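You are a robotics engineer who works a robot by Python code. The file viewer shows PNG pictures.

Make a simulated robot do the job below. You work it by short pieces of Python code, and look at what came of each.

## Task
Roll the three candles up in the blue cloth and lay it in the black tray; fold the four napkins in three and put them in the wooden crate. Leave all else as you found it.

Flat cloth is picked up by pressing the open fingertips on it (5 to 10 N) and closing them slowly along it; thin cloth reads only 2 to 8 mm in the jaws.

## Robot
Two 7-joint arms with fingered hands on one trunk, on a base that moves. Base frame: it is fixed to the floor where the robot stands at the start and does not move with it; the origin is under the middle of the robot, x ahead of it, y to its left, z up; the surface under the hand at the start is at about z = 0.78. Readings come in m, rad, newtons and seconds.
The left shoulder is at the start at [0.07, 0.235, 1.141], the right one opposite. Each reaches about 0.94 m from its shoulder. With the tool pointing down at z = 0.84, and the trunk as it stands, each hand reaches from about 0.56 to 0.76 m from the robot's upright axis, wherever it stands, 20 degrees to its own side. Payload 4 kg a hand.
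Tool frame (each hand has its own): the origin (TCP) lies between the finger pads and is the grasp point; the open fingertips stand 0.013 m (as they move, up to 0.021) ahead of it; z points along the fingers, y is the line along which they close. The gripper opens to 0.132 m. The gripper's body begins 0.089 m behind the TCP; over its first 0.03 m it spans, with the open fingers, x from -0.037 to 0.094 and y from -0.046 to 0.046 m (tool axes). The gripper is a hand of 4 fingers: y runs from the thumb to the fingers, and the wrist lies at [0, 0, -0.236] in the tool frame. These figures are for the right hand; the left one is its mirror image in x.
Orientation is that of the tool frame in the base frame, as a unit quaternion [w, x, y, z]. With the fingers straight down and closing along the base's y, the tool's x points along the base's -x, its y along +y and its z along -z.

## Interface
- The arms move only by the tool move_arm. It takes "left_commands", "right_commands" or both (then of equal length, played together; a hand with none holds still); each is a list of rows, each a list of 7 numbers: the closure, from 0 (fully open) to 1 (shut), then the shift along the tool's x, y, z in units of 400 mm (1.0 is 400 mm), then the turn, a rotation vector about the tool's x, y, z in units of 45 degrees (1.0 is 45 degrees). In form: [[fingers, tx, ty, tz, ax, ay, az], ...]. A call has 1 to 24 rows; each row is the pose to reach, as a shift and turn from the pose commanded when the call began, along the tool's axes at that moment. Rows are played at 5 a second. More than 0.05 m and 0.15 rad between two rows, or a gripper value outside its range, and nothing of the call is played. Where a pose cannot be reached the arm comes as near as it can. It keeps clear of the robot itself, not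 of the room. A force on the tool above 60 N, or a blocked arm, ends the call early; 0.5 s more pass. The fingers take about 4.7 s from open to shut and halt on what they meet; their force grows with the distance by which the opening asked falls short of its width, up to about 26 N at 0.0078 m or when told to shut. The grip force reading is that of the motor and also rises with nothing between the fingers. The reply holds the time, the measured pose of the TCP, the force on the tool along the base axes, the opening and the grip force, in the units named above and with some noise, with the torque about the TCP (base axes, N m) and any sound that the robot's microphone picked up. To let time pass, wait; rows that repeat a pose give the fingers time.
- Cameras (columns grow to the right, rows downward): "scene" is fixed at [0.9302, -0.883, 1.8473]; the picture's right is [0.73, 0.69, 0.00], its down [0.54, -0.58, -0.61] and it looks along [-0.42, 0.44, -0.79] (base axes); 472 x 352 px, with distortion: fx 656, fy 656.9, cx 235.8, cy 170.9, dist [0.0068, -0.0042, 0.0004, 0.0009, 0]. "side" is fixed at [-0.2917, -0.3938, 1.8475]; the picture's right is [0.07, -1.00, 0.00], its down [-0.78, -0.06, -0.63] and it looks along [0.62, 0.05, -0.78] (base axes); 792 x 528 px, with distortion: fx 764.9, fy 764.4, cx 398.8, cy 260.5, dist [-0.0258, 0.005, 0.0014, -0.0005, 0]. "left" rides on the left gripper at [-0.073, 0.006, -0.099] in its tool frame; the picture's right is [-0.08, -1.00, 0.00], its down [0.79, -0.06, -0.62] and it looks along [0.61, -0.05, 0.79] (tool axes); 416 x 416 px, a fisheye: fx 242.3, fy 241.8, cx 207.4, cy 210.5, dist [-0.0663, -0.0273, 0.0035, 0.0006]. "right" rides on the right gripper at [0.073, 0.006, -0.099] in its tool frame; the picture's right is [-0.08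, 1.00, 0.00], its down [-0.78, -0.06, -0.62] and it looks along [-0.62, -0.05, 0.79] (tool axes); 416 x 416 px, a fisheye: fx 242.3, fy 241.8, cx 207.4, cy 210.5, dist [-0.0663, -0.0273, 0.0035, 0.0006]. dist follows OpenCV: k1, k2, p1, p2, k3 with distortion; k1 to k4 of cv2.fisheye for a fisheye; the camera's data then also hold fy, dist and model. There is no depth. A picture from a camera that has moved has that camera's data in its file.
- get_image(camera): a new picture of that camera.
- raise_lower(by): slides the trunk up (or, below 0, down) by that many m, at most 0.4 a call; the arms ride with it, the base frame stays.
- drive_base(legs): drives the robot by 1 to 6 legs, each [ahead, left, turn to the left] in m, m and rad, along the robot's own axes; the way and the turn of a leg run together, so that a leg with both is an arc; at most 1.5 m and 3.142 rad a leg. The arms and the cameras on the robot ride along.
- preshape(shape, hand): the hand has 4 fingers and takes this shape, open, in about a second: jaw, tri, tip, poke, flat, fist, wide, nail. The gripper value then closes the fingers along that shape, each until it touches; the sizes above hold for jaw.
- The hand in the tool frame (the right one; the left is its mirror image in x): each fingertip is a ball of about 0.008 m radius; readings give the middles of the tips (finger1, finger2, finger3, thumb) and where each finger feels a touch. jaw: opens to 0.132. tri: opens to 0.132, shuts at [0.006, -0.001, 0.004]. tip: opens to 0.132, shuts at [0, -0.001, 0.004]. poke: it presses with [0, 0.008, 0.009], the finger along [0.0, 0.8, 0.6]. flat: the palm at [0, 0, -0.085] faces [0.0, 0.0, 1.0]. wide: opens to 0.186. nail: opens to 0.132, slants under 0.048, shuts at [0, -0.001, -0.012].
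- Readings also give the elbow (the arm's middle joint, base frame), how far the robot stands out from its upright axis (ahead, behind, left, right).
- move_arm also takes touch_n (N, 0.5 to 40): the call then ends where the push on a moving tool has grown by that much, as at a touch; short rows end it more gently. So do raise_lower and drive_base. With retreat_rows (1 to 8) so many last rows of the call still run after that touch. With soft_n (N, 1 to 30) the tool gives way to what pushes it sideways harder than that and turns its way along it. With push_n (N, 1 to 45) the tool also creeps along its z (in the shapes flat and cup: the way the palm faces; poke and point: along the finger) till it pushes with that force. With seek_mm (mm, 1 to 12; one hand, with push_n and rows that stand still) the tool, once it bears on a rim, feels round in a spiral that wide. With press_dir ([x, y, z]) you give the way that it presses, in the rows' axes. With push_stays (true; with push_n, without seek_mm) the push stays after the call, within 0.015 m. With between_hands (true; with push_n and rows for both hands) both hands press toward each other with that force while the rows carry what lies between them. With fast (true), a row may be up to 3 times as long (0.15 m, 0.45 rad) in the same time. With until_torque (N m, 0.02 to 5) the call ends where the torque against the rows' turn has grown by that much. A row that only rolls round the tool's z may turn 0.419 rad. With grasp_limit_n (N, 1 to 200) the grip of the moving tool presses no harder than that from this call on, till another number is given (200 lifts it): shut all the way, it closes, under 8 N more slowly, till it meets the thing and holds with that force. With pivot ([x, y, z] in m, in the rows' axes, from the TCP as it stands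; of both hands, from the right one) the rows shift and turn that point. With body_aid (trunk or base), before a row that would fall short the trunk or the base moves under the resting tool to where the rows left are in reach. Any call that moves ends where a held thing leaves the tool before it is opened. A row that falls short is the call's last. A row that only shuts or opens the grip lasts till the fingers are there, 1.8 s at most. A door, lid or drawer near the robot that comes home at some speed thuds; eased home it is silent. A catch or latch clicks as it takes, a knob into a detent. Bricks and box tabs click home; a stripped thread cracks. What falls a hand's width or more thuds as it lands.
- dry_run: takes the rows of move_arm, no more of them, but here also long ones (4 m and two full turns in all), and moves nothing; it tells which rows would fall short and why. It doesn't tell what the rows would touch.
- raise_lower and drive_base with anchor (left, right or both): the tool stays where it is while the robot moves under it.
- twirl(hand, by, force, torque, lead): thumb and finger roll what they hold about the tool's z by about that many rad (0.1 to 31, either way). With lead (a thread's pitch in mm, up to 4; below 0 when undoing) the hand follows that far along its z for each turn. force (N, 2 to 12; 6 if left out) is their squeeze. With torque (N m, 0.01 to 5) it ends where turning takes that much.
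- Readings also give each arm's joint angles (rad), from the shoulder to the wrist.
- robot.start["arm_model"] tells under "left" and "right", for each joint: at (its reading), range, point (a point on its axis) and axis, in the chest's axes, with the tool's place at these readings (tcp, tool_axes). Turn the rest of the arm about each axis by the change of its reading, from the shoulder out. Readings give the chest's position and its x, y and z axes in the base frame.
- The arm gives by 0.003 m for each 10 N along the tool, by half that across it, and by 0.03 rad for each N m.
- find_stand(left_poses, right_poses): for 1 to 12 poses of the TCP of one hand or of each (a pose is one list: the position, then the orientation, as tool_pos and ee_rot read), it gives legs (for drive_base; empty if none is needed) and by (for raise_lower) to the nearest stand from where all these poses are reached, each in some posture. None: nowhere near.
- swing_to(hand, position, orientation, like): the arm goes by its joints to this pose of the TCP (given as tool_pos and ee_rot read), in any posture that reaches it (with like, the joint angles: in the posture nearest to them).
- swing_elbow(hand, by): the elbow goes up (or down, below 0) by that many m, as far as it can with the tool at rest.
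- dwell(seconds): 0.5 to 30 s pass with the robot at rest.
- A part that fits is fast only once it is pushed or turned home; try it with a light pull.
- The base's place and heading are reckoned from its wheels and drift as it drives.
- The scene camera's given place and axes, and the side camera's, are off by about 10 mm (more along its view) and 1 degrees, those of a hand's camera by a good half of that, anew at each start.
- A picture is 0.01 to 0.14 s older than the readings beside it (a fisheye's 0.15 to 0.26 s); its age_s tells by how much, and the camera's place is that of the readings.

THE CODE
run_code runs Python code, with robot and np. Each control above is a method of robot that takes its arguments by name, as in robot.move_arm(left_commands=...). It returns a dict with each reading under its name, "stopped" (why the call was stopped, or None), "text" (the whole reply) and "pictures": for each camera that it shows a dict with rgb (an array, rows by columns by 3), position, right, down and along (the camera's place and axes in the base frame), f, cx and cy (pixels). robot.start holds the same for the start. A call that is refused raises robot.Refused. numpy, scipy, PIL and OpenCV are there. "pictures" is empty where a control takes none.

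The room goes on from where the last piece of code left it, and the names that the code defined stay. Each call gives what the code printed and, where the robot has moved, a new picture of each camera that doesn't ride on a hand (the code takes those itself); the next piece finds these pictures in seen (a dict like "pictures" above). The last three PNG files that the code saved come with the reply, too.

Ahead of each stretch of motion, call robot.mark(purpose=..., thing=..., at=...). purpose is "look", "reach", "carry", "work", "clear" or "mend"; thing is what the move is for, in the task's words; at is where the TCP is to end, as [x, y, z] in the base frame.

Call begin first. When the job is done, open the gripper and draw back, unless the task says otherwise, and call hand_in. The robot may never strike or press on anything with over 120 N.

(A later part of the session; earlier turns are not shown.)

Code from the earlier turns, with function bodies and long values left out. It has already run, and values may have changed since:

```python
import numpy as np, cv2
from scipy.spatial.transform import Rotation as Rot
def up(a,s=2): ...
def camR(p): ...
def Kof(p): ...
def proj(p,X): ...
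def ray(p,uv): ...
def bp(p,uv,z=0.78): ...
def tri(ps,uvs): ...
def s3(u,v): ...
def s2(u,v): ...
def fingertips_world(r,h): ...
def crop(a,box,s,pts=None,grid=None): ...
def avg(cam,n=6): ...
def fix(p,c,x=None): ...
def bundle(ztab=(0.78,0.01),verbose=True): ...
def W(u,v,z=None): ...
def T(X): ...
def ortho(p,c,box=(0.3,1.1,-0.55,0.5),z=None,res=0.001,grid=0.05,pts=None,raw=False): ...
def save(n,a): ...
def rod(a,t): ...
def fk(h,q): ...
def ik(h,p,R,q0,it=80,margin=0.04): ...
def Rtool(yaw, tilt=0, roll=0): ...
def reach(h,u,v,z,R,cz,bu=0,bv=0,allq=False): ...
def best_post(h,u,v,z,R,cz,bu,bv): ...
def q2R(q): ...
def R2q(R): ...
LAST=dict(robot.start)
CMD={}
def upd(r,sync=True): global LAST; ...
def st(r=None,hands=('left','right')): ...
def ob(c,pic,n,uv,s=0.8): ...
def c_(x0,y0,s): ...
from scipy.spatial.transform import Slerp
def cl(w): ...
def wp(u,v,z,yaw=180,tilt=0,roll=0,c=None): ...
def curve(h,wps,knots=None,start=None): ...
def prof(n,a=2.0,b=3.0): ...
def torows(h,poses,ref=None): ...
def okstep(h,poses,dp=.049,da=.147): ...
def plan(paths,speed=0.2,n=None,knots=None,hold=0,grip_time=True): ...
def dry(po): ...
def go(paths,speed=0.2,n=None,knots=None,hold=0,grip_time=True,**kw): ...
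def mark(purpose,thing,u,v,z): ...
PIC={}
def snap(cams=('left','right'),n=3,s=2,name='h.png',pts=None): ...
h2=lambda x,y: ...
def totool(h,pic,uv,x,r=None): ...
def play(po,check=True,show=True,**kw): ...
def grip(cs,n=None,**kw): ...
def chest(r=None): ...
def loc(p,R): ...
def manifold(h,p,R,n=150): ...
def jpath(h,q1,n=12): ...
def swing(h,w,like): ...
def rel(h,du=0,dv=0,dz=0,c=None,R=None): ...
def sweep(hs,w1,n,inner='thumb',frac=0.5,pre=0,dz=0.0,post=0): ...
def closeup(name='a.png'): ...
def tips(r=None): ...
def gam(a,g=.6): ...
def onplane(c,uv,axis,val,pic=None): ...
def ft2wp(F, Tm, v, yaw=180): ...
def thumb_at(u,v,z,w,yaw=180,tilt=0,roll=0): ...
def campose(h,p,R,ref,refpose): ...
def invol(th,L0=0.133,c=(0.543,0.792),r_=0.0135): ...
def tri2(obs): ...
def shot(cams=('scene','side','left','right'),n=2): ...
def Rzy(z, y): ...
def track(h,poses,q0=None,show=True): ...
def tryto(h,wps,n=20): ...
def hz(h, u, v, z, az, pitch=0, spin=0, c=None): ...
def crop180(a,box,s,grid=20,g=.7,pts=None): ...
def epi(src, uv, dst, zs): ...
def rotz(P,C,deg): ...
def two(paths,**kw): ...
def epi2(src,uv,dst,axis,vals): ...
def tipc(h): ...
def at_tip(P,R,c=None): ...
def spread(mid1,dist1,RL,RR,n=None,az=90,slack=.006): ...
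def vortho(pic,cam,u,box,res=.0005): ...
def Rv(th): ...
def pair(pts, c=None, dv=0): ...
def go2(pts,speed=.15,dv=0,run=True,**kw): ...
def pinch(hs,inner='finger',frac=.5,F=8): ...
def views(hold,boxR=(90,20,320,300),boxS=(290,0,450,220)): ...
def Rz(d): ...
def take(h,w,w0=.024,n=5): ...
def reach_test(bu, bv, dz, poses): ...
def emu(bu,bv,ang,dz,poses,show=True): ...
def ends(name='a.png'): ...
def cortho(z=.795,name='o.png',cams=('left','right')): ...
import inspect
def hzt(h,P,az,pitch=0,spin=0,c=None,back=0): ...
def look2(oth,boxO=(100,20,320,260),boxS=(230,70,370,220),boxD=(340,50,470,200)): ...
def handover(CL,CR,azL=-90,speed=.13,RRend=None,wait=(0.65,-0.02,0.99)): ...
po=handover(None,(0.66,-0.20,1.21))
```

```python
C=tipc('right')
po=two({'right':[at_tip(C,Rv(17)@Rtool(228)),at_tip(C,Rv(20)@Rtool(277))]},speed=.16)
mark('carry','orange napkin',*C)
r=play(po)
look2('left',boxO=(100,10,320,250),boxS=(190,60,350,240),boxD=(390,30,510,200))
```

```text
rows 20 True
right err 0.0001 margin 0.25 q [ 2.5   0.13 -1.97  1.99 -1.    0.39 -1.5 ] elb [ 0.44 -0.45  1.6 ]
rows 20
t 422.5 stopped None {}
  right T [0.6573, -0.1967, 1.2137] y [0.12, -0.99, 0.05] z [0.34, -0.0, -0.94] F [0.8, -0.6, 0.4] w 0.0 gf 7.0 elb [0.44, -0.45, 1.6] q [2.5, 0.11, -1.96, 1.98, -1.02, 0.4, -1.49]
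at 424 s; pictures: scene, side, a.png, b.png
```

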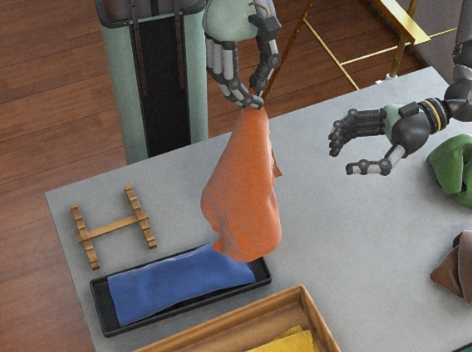

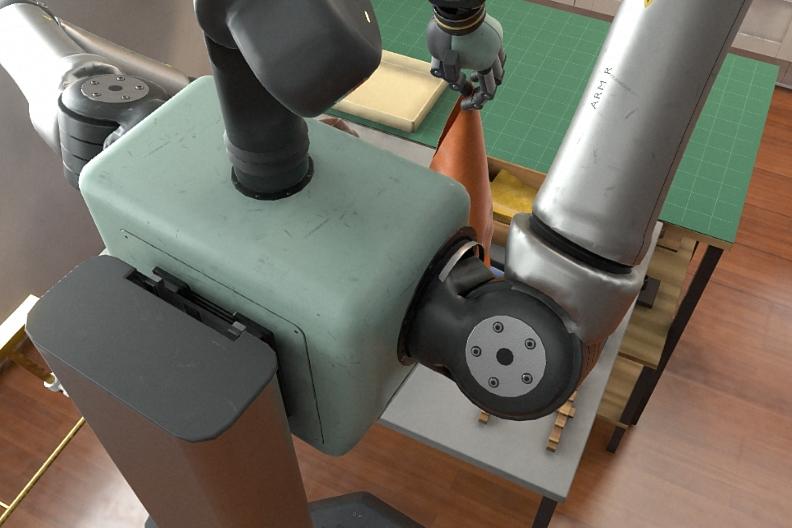

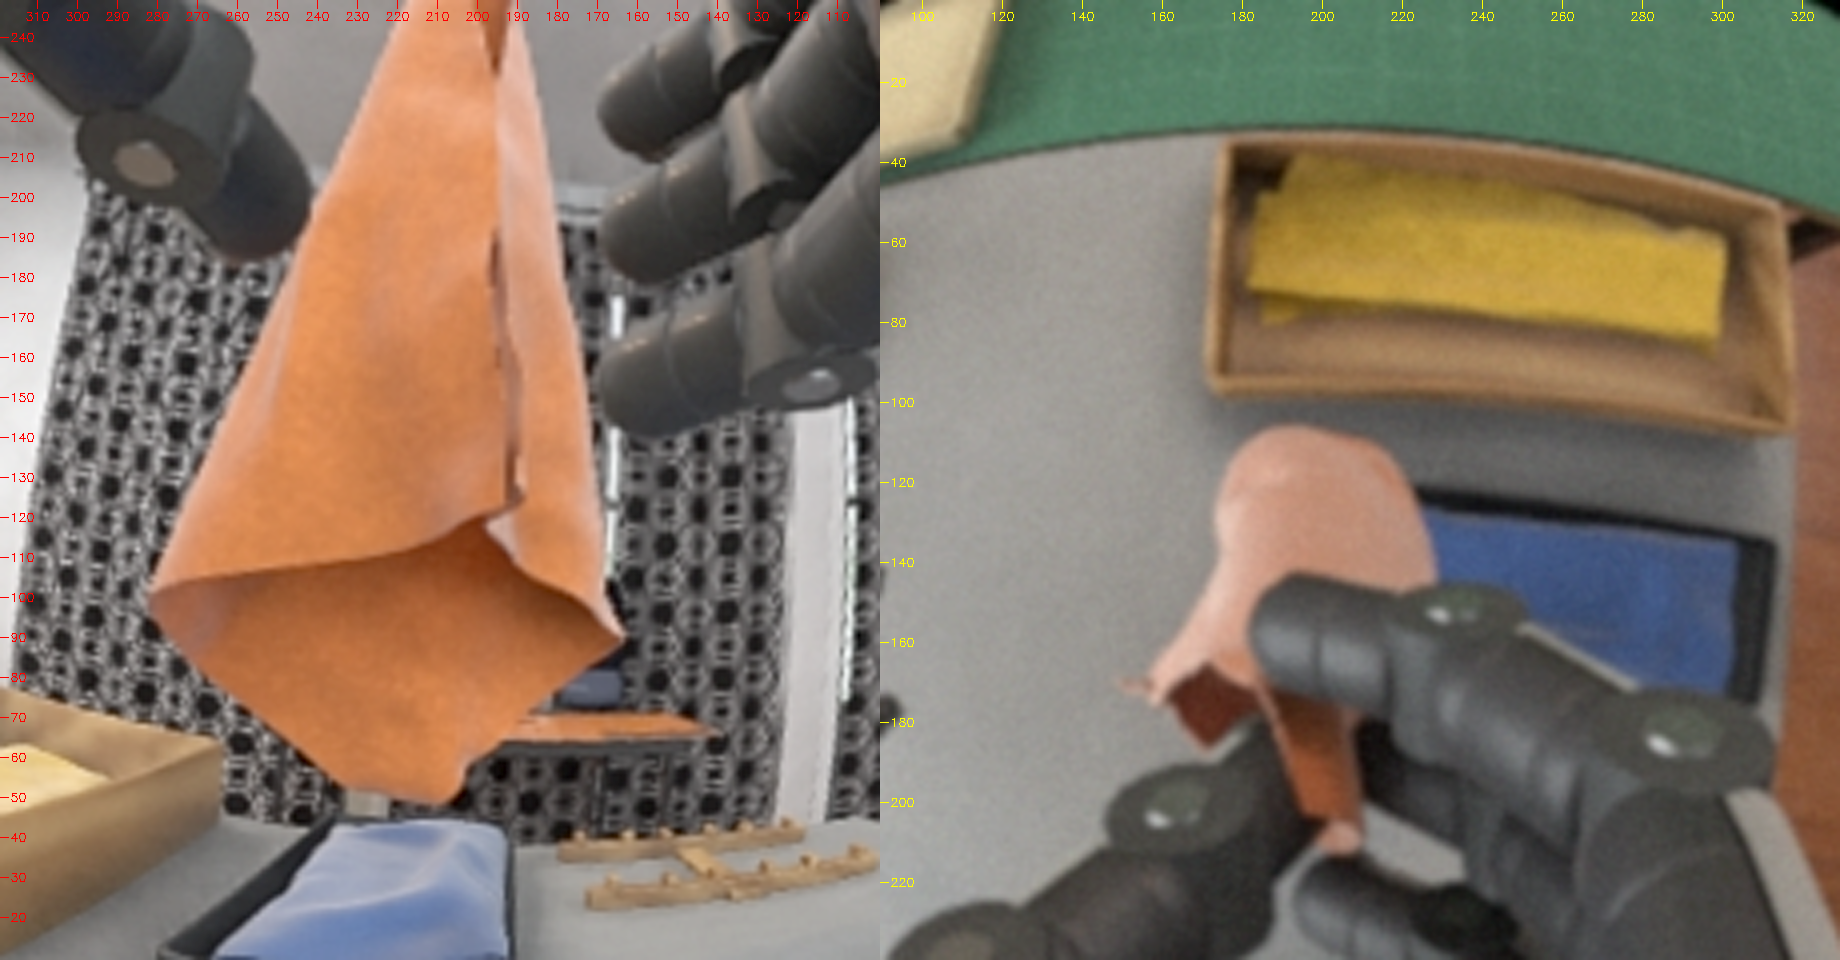

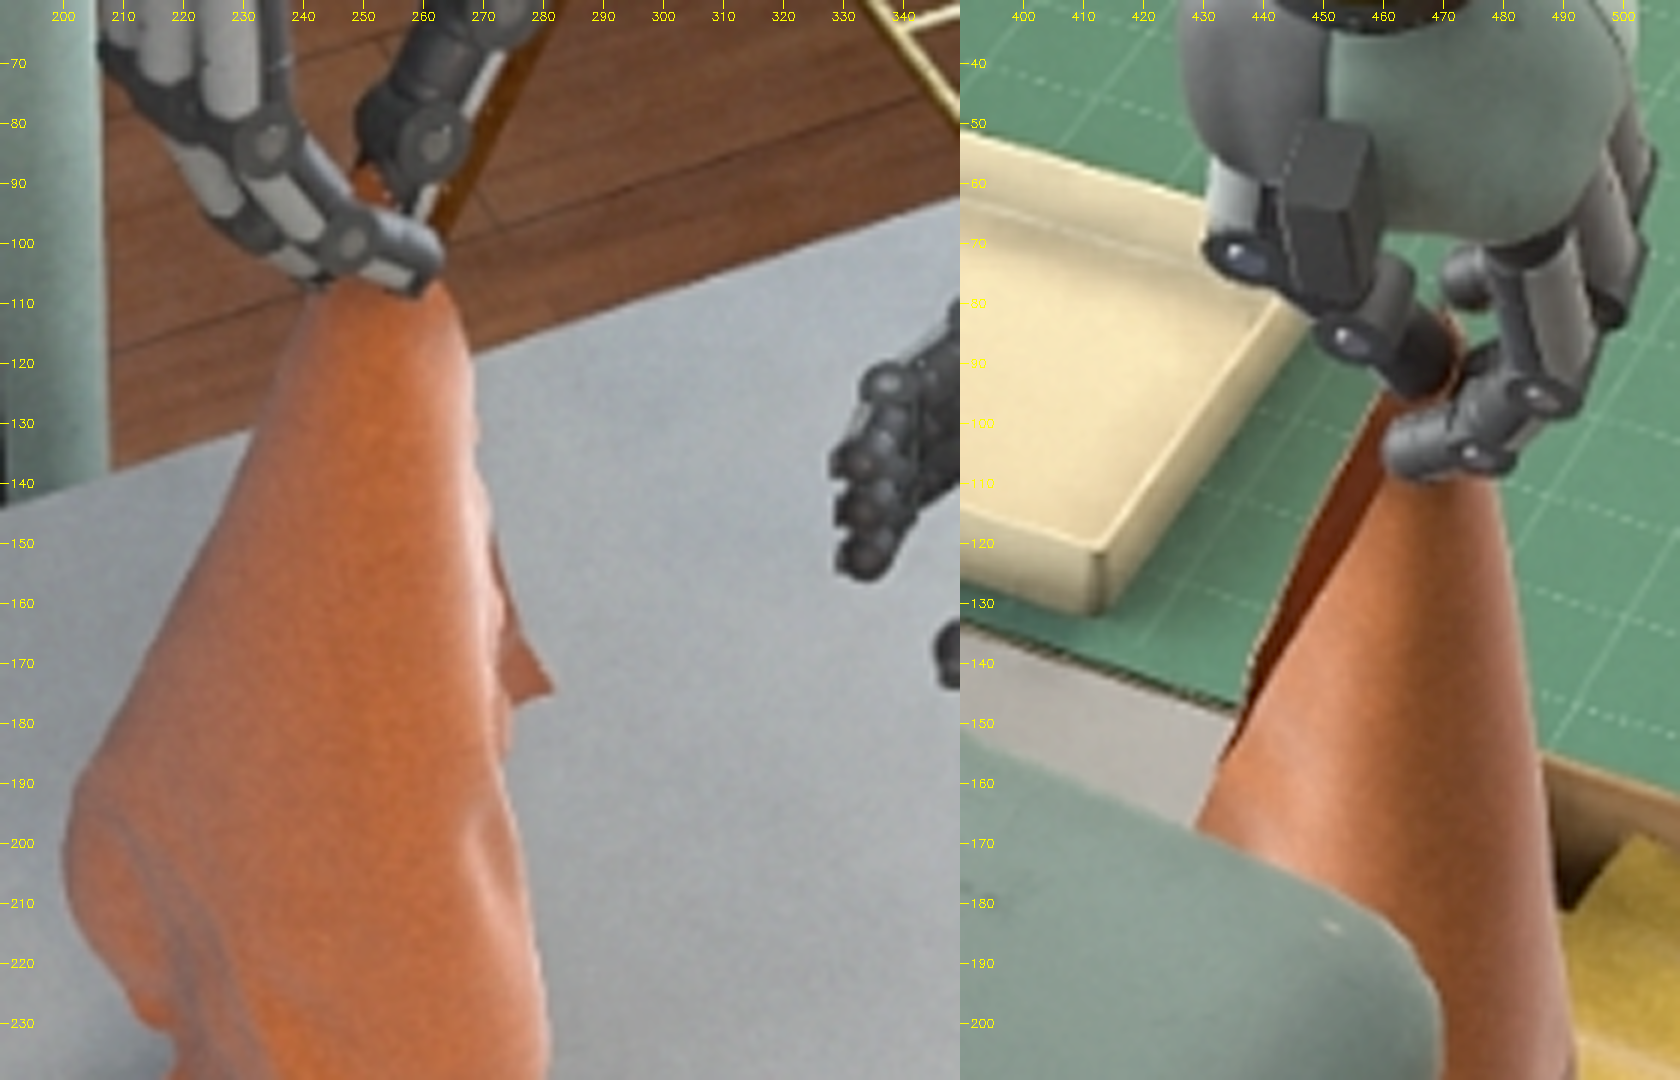

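```python
shot(n=5)
save('a.png',np.hstack([crop180(PIC['left']['rgb'],(160,90,230,200),9,g=1.1,grid=10),gam(crop(PIC['scene']['rgb'],(250,110,300,220),9,grid=10),.9),gam(crop(PIC['right']['rgb'],(135,110,215,220),9,grid=10),.7)]))
print('B',tri2([(PIC['left'],'left',(188.5,126)),(PIC['scene'],'scene',(282,174.5)),(PIC['right'],'right',(148,171))]))
print('B',tri2([(PIC['left'],'left',(188.5,126)),(PIC['scene'],'scene',(282,174.5))]))
epi2('left',(193,122),['scene','right'],'v',[-.13,-.14,-.15,-.16,-.17])
```

```text
B (array([ 0.6331, -0.1157,  0.9639]), [0.0011, 0.0042, 0.0046])
B (array([ 0.6314, -0.1189,  0.9642]), [0.0012, 0.0012])
   [0.636, -0.13, 0.961] d 0.264 {'scene': [277.0, 180.0], 'right': [159.0, 171.0]}
   [0.635, -0.14, 0.962] d 0.261 {'scene': [272.0, 182.0], 'right': [165.0, 172.0]}
   [0.635, -0.15, 0.963] d 0.257 {'scene': [266.0, 183.0], 'right': [171.0, 172.0]}
   [0.635, -0.16, 0.965] d 0.254 {'scene': [261.0, 184.0], 'right': [177.0, 172.0]}
   [0.634, -0.17, 0.966] d 0.252 {'scene': [255.0, 185.0], 'right': [183.0, 173.0]}
at 424 s; pictures: a.png
```

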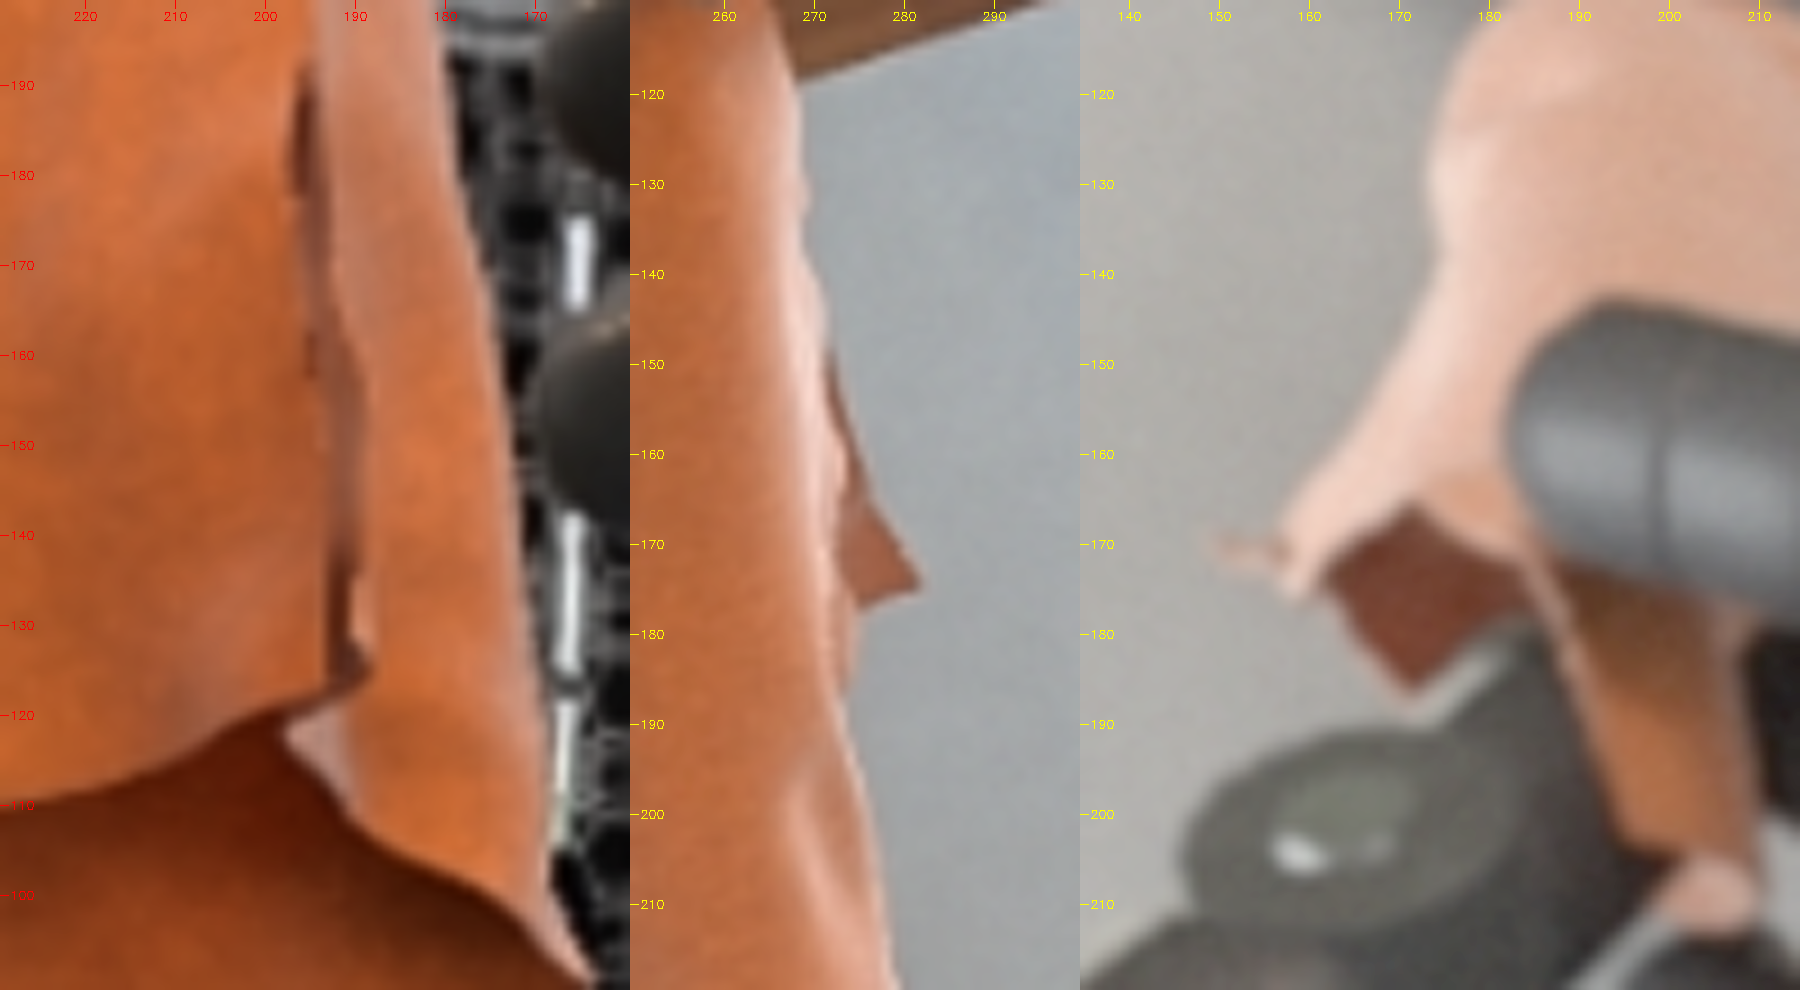

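```python
for u in (.632,.636):
    print(u,onplane('scene',np.array([[282,174.5],[278.5,169],[275.5,164],[272,150],[275,177]]),'u',u).round(4).tolist())
print('D?',onplane('scene',np.array([[273.5,186],[274.5,178]]),'u',.637).round(4).tolist())
save('a.png',gam(vortho(PIC['scene'],'scene',.633,(-.2,-.08,.92,1.06),res=.0002),.9))
print(onplane('left',np.array([[188.5,126],[190.5,130],[190,138],[189,155],[193,122],[193,140]]),'v',-.125).round(4).tolist())
```

```text
0.632 [[0.632, -0.1197, 0.9674], [0.632, -0.1276, 0.9867], [0.632, -0.1343, 1.0035], [0.632, -0.1432, 1.0439], [0.632, -0.1327, 0.9671]]
0.636 [[0.636, -0.1221, 0.9736], [0.636, -0.13, 0.9927], [0.636, -0.1366, 1.0094], [0.636, -0.1455, 1.0496], [0.636, -0.135, 0.9733]]
D? [[0.637, -0.1366, 0.95], [0.637, -0.1363, 0.9725]]
[[0.632, -0.125, 0.9644], [0.6341, -0.125, 0.9682], [0.6341, -0.125, 0.9763], [0.6341, -0.125, 0.9936], [0.636, -0.125, 0.9602], [0.6371, -0.125, 0.9781]]
at 424 s; pictures: a.png
```

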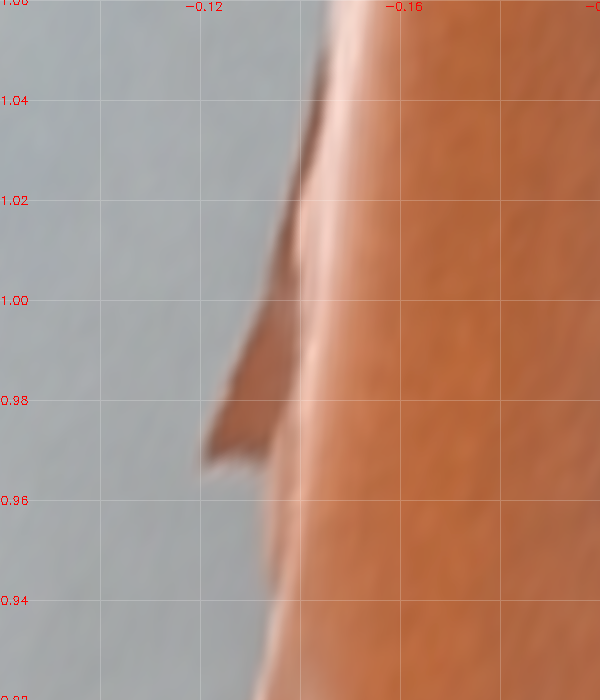

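```python
G=np.array([0.634,-0.132,0.974])
mark('reach','orange napkin corner',*G)
r=go({'left':[hzt('left',G,-90,20,c=cl(.03),back=.035)]},speed=.12)
shot(n=1); shot(n=4)
save('a.png',np.hstack([crop180(PIC['left']['rgb'],(140,110,260,240),7,g=1.1,grid=10),gam(crop(PIC['scene']['rgb'],(250,110,330,240),7,grid=10),.9),gam(crop(PIC['right']['rgb'],(115,100,195,230),7,grid=10),.7)]))
```

```text
off by left [-0.0001  0.0031 -0.005 ]
rows 6
t 425.5 stopped None {}
  left T [0.6339, -0.0913, 0.9827] y [-1.0, 0.0, -0.0] z [-0.0, -0.94, -0.34] F [0.6, 1.3, -2.1] w 0.0291 gf 0.0 elb [0.45, 0.35, 1.28] q [1.37, 1.23, -2.09, 1.96, -0.06, 0.58, -0.69]
at 426 s; pictures: scene, side, a.png
```

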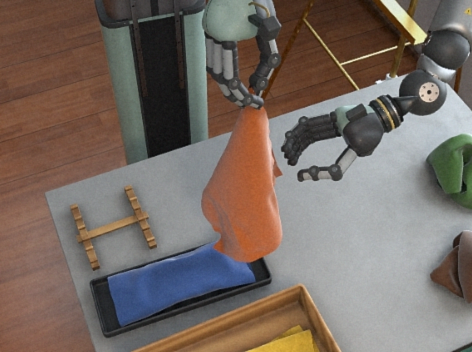

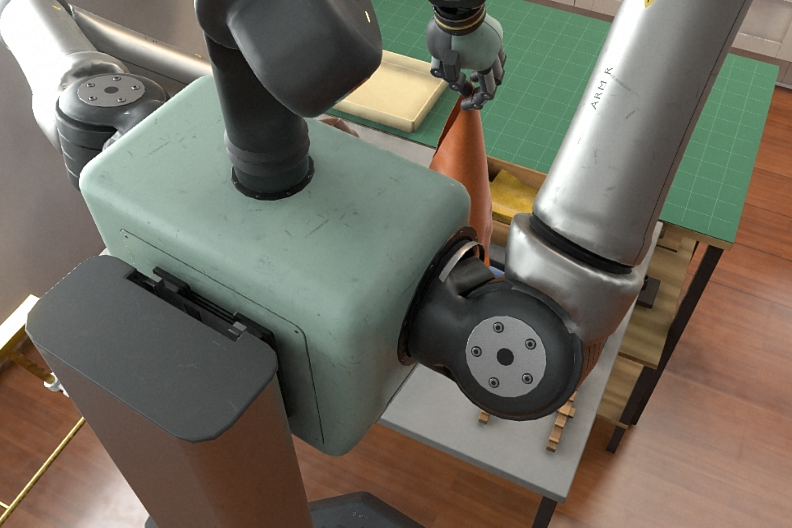

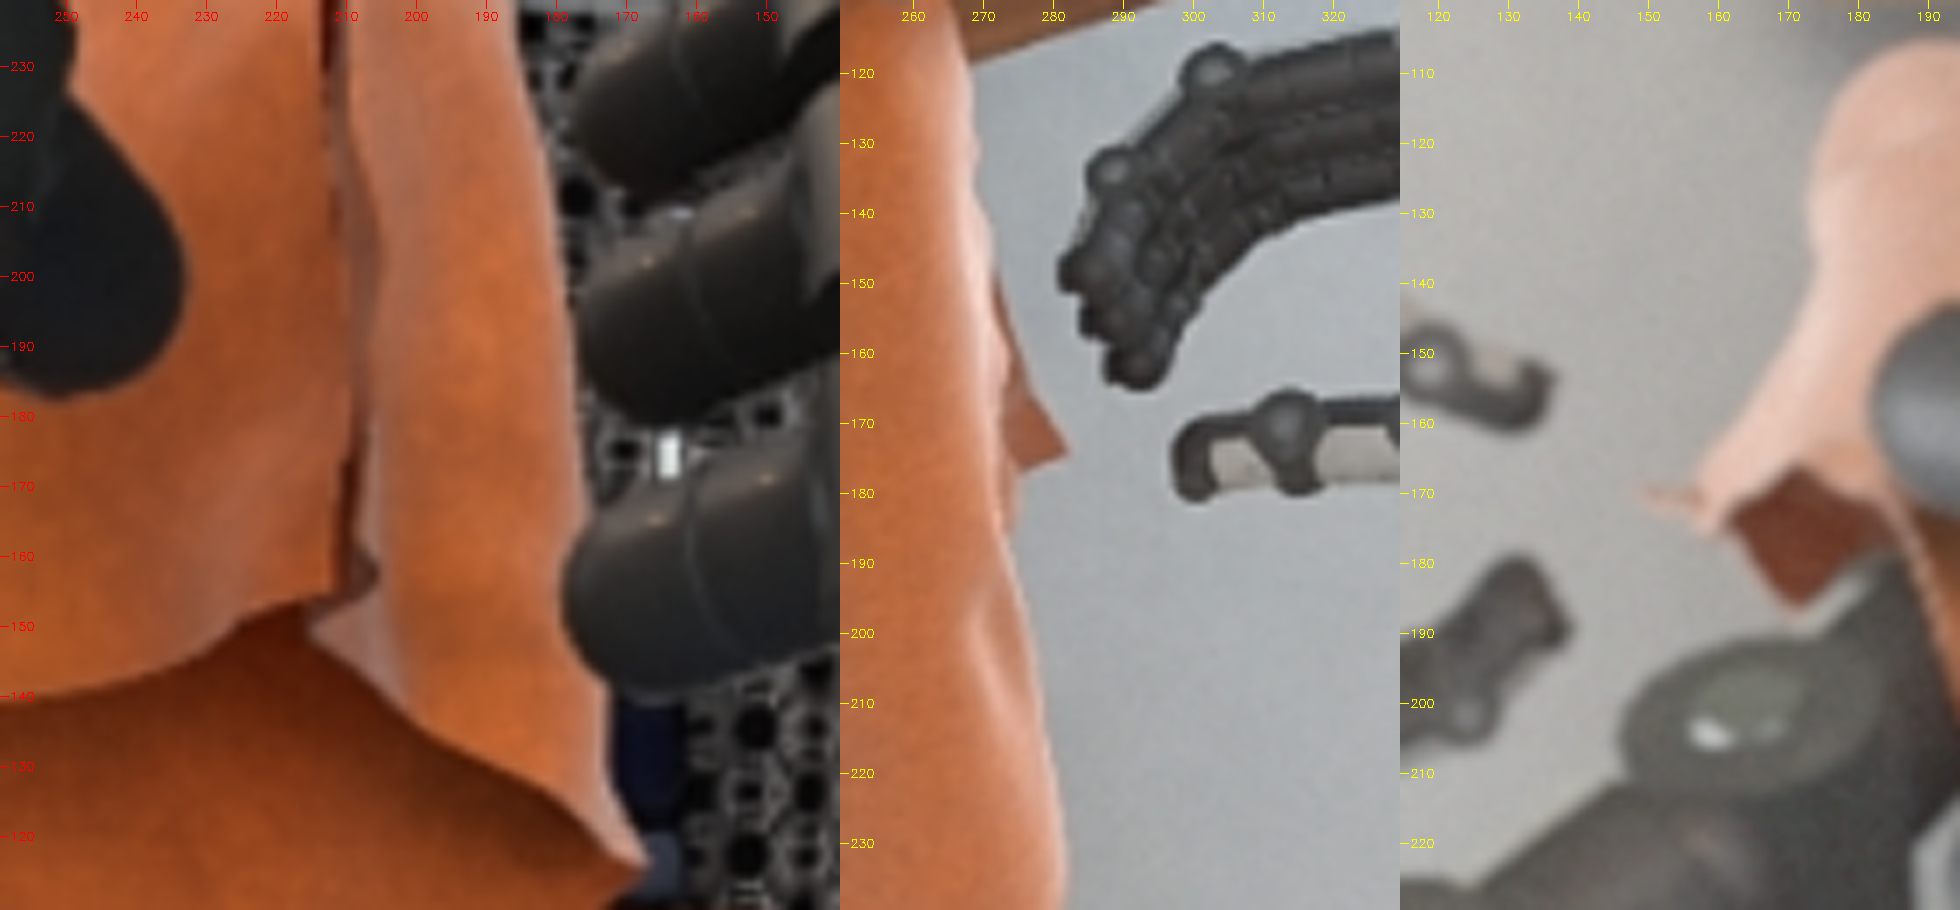

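```python
print('B',tri2([(PIC['left'],'left',(205.5,157.5)),(PIC['scene'],'scene',(282,174.3))]))
q=fix(PIC['left'],'left')
for X in [(0.636,-0.13,0.961),(0.6355,-0.14,0.962),(0.635,-0.15,0.9633),(0.635,-0.16,0.9645),(0.632,-0.115,0.9632),(0.632,-0.12,0.9638),(0.632,-0.125,0.9644)]:
    print(X,proj(q,np.array([W(*X)])).round(1))
ft=fingertips_world('left') if 'fingertips_world' in globals() else None
print(ft)
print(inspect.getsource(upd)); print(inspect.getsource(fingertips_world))
```

```text
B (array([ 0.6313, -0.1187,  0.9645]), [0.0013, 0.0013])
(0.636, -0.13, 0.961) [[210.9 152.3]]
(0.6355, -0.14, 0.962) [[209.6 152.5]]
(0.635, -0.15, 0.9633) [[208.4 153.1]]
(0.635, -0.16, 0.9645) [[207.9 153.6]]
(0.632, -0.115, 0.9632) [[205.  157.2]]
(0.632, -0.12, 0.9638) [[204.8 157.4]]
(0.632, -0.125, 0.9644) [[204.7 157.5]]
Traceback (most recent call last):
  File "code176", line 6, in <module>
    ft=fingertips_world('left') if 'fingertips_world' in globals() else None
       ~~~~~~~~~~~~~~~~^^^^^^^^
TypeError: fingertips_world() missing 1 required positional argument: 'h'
at 426 s; pictures: none, as the robot has not moved
```

```python
CMD['left']=(np.array(LAST['left_tool_pos']),CMD['left'][1])
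G=np.array([0.633,-0.1315,0.9735])
r=take('left',hzt('left',G,-90,20),w0=.02,n=4)
shot(n=1); shot(n=4)
save('a.png',np.hstack([crop180(PIC['left']['rgb'],(140,110,260,240),7,g=.9,grid=10),gam(crop(PIC['scene']['rgb'],(240,110,320,240),7,grid=10),.9),gam(crop(PIC['right']['rgb'],(115,100,195,230),7,grid=10),.7)]))
```

```text
rows 9
t 430.5 stopped None {}
  left T [0.6327, -0.1271, 0.9748] y [-1.0, 0.0, -0.0] z [-0.0, -0.94, -0.34] F [0.4, 1.4, -2.2] w 0.0 gf 6.8 elb [0.47, 0.33, 1.28] q [1.35, 1.14, -2.1, 1.96, 0.0, 0.5, -0.66]
at 431 s; pictures: scene, side, a.png
```

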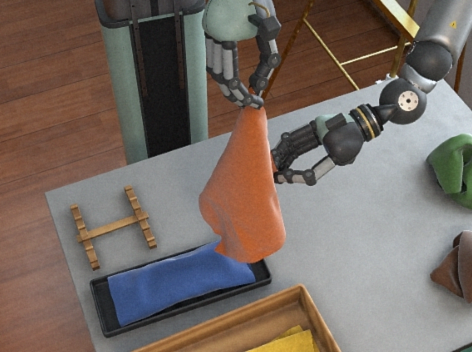

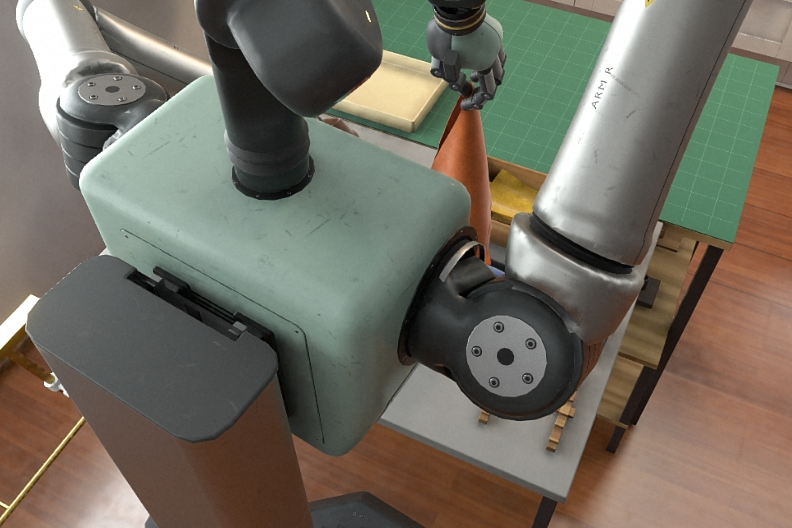

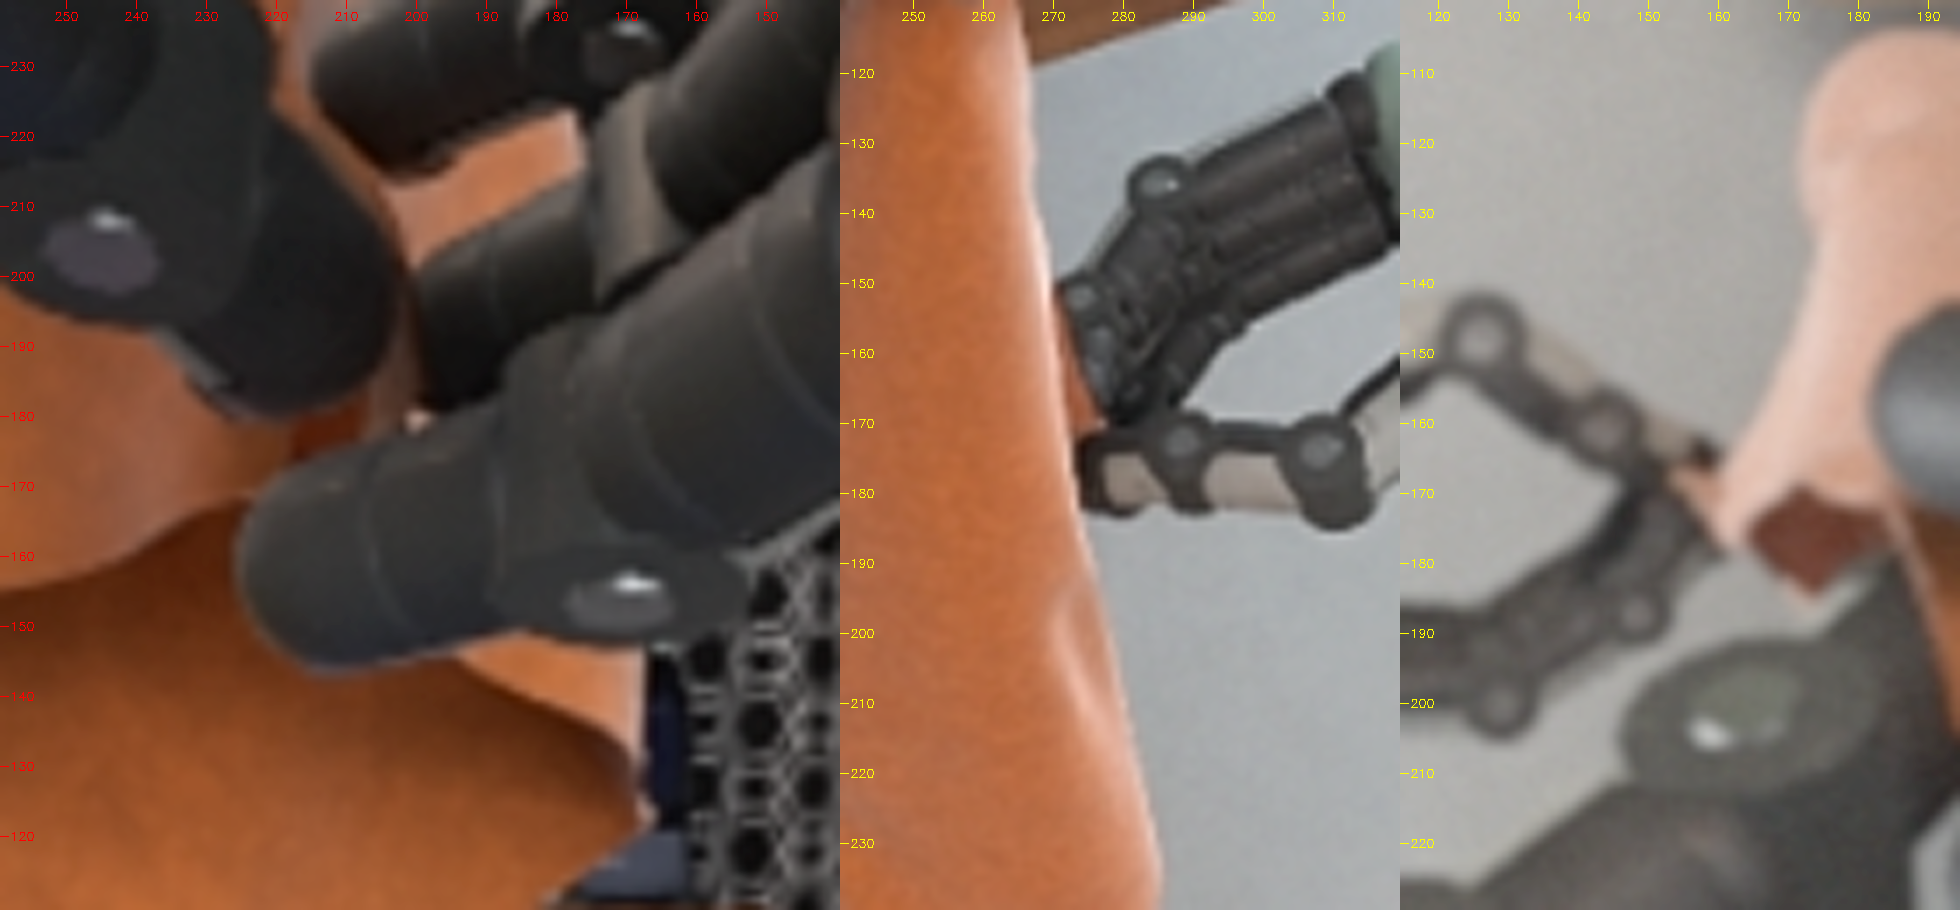

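```python
print(np.linalg.norm(tipc('left')-tipc('right')))
RR=Rv(14)@Rtool(180)
po=spread((0.755,-0.303,1.145),0.244,RR,RR,n=20)
print(len(po['left']),dry(po)); [track(h,po[h]) for h in po]
for k in range(0,len(po['left']),3): print(T(po['left'][k][0]).round(3),T(po['right'][k][0]).round(3))
```

```text
0.24769638673182132
20 True
left err 0.0002 margin 0.22 q [ 2.16  0.26 -1.97  1.72 -1.25  0.28 -0.03] elb [0.58 0.08 1.51]
right err 0.0003 margin 0.34 q [ 2.25  0.56 -2.17  1.78 -1.12  0.3  -0.5 ] elb [ 0.46 -0.6   1.51]
[ 0.636 -0.127  0.978] [ 0.661 -0.206  1.215]
[ 0.654 -0.126  0.998] [ 0.676 -0.25   1.212]
[ 0.673 -0.13   1.024] [ 0.693 -0.293  1.204]
[ 0.694 -0.136  1.053] [ 0.709 -0.333  1.194]
[ 0.714 -0.147  1.085] [ 0.724 -0.369  1.181]
[ 0.735 -0.163  1.118] [ 0.74  -0.401  1.165]
[ 0.752 -0.179  1.147] [ 0.752 -0.423  1.151]
at 431 s; pictures: scene, side
```

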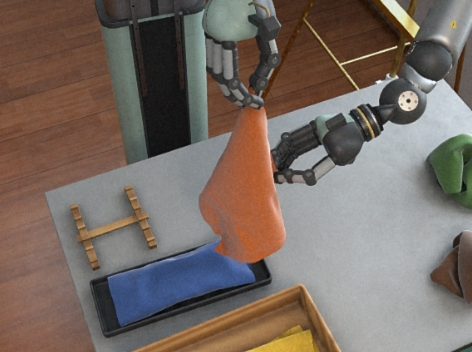

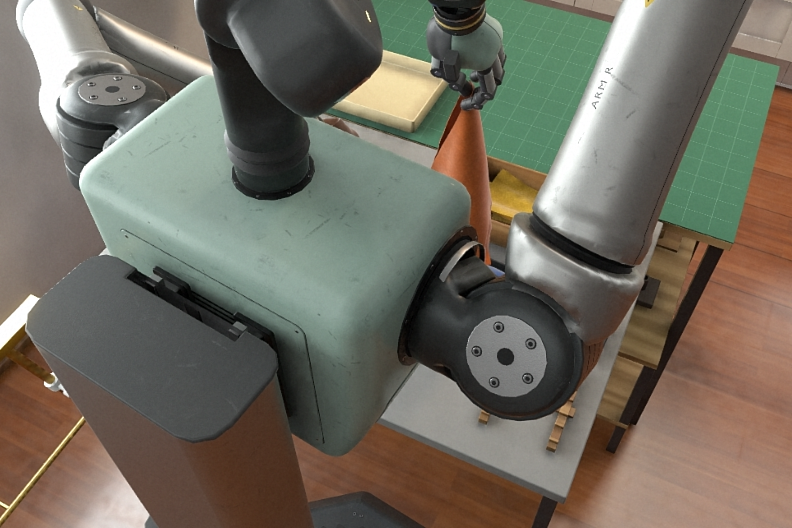

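```python
mark('carry','orange napkin',0.755,-0.181,1.145)
r=play(po)
shot(n=1); shot(n=1); shot(n=3)
save('a.png',np.hstack([gam(crop(PIC['left']['rgb'],(80,0,320,260),4,grid=20),.9),gam(crop(PIC['right']['rgb'],(95,0,335,260),4,grid=20),.7)]))
save('b.png',np.hstack([gam(crop(PIC['scene']['rgb'],(90,130,350,352),4,grid=20),.9),gam(crop(PIC['side']['rgb'],(440,70,660,292),4,grid=20),.9)]))
```

```text
rows 20
t 436.0 stopped None {}
  left T [0.7527, -0.1823, 1.1492] y [-0.97, 0.0, -0.24] z [0.24, 0.0, -0.97] F [-0.5, 0.7, -0.7] w 0.0 gf 7.6 elb [0.58, 0.08, 1.51] q [2.16, 0.28, -1.96, 1.74, -1.26, 0.27, -0.02]
  right T [0.7538, -0.4221, 1.1507] y [-0.97, -0.01, -0.24] z [0.24, -0.0, -0.97] F [0.6, 0.0, 0.4] w 0.0 gf 6.9 elb [0.46, -0.61, 1.51] q [2.26, 0.55, -2.15, 1.8, -1.13, 0.3, -0.48]
at 436 s; pictures: scene, side, a.png, b.png
```

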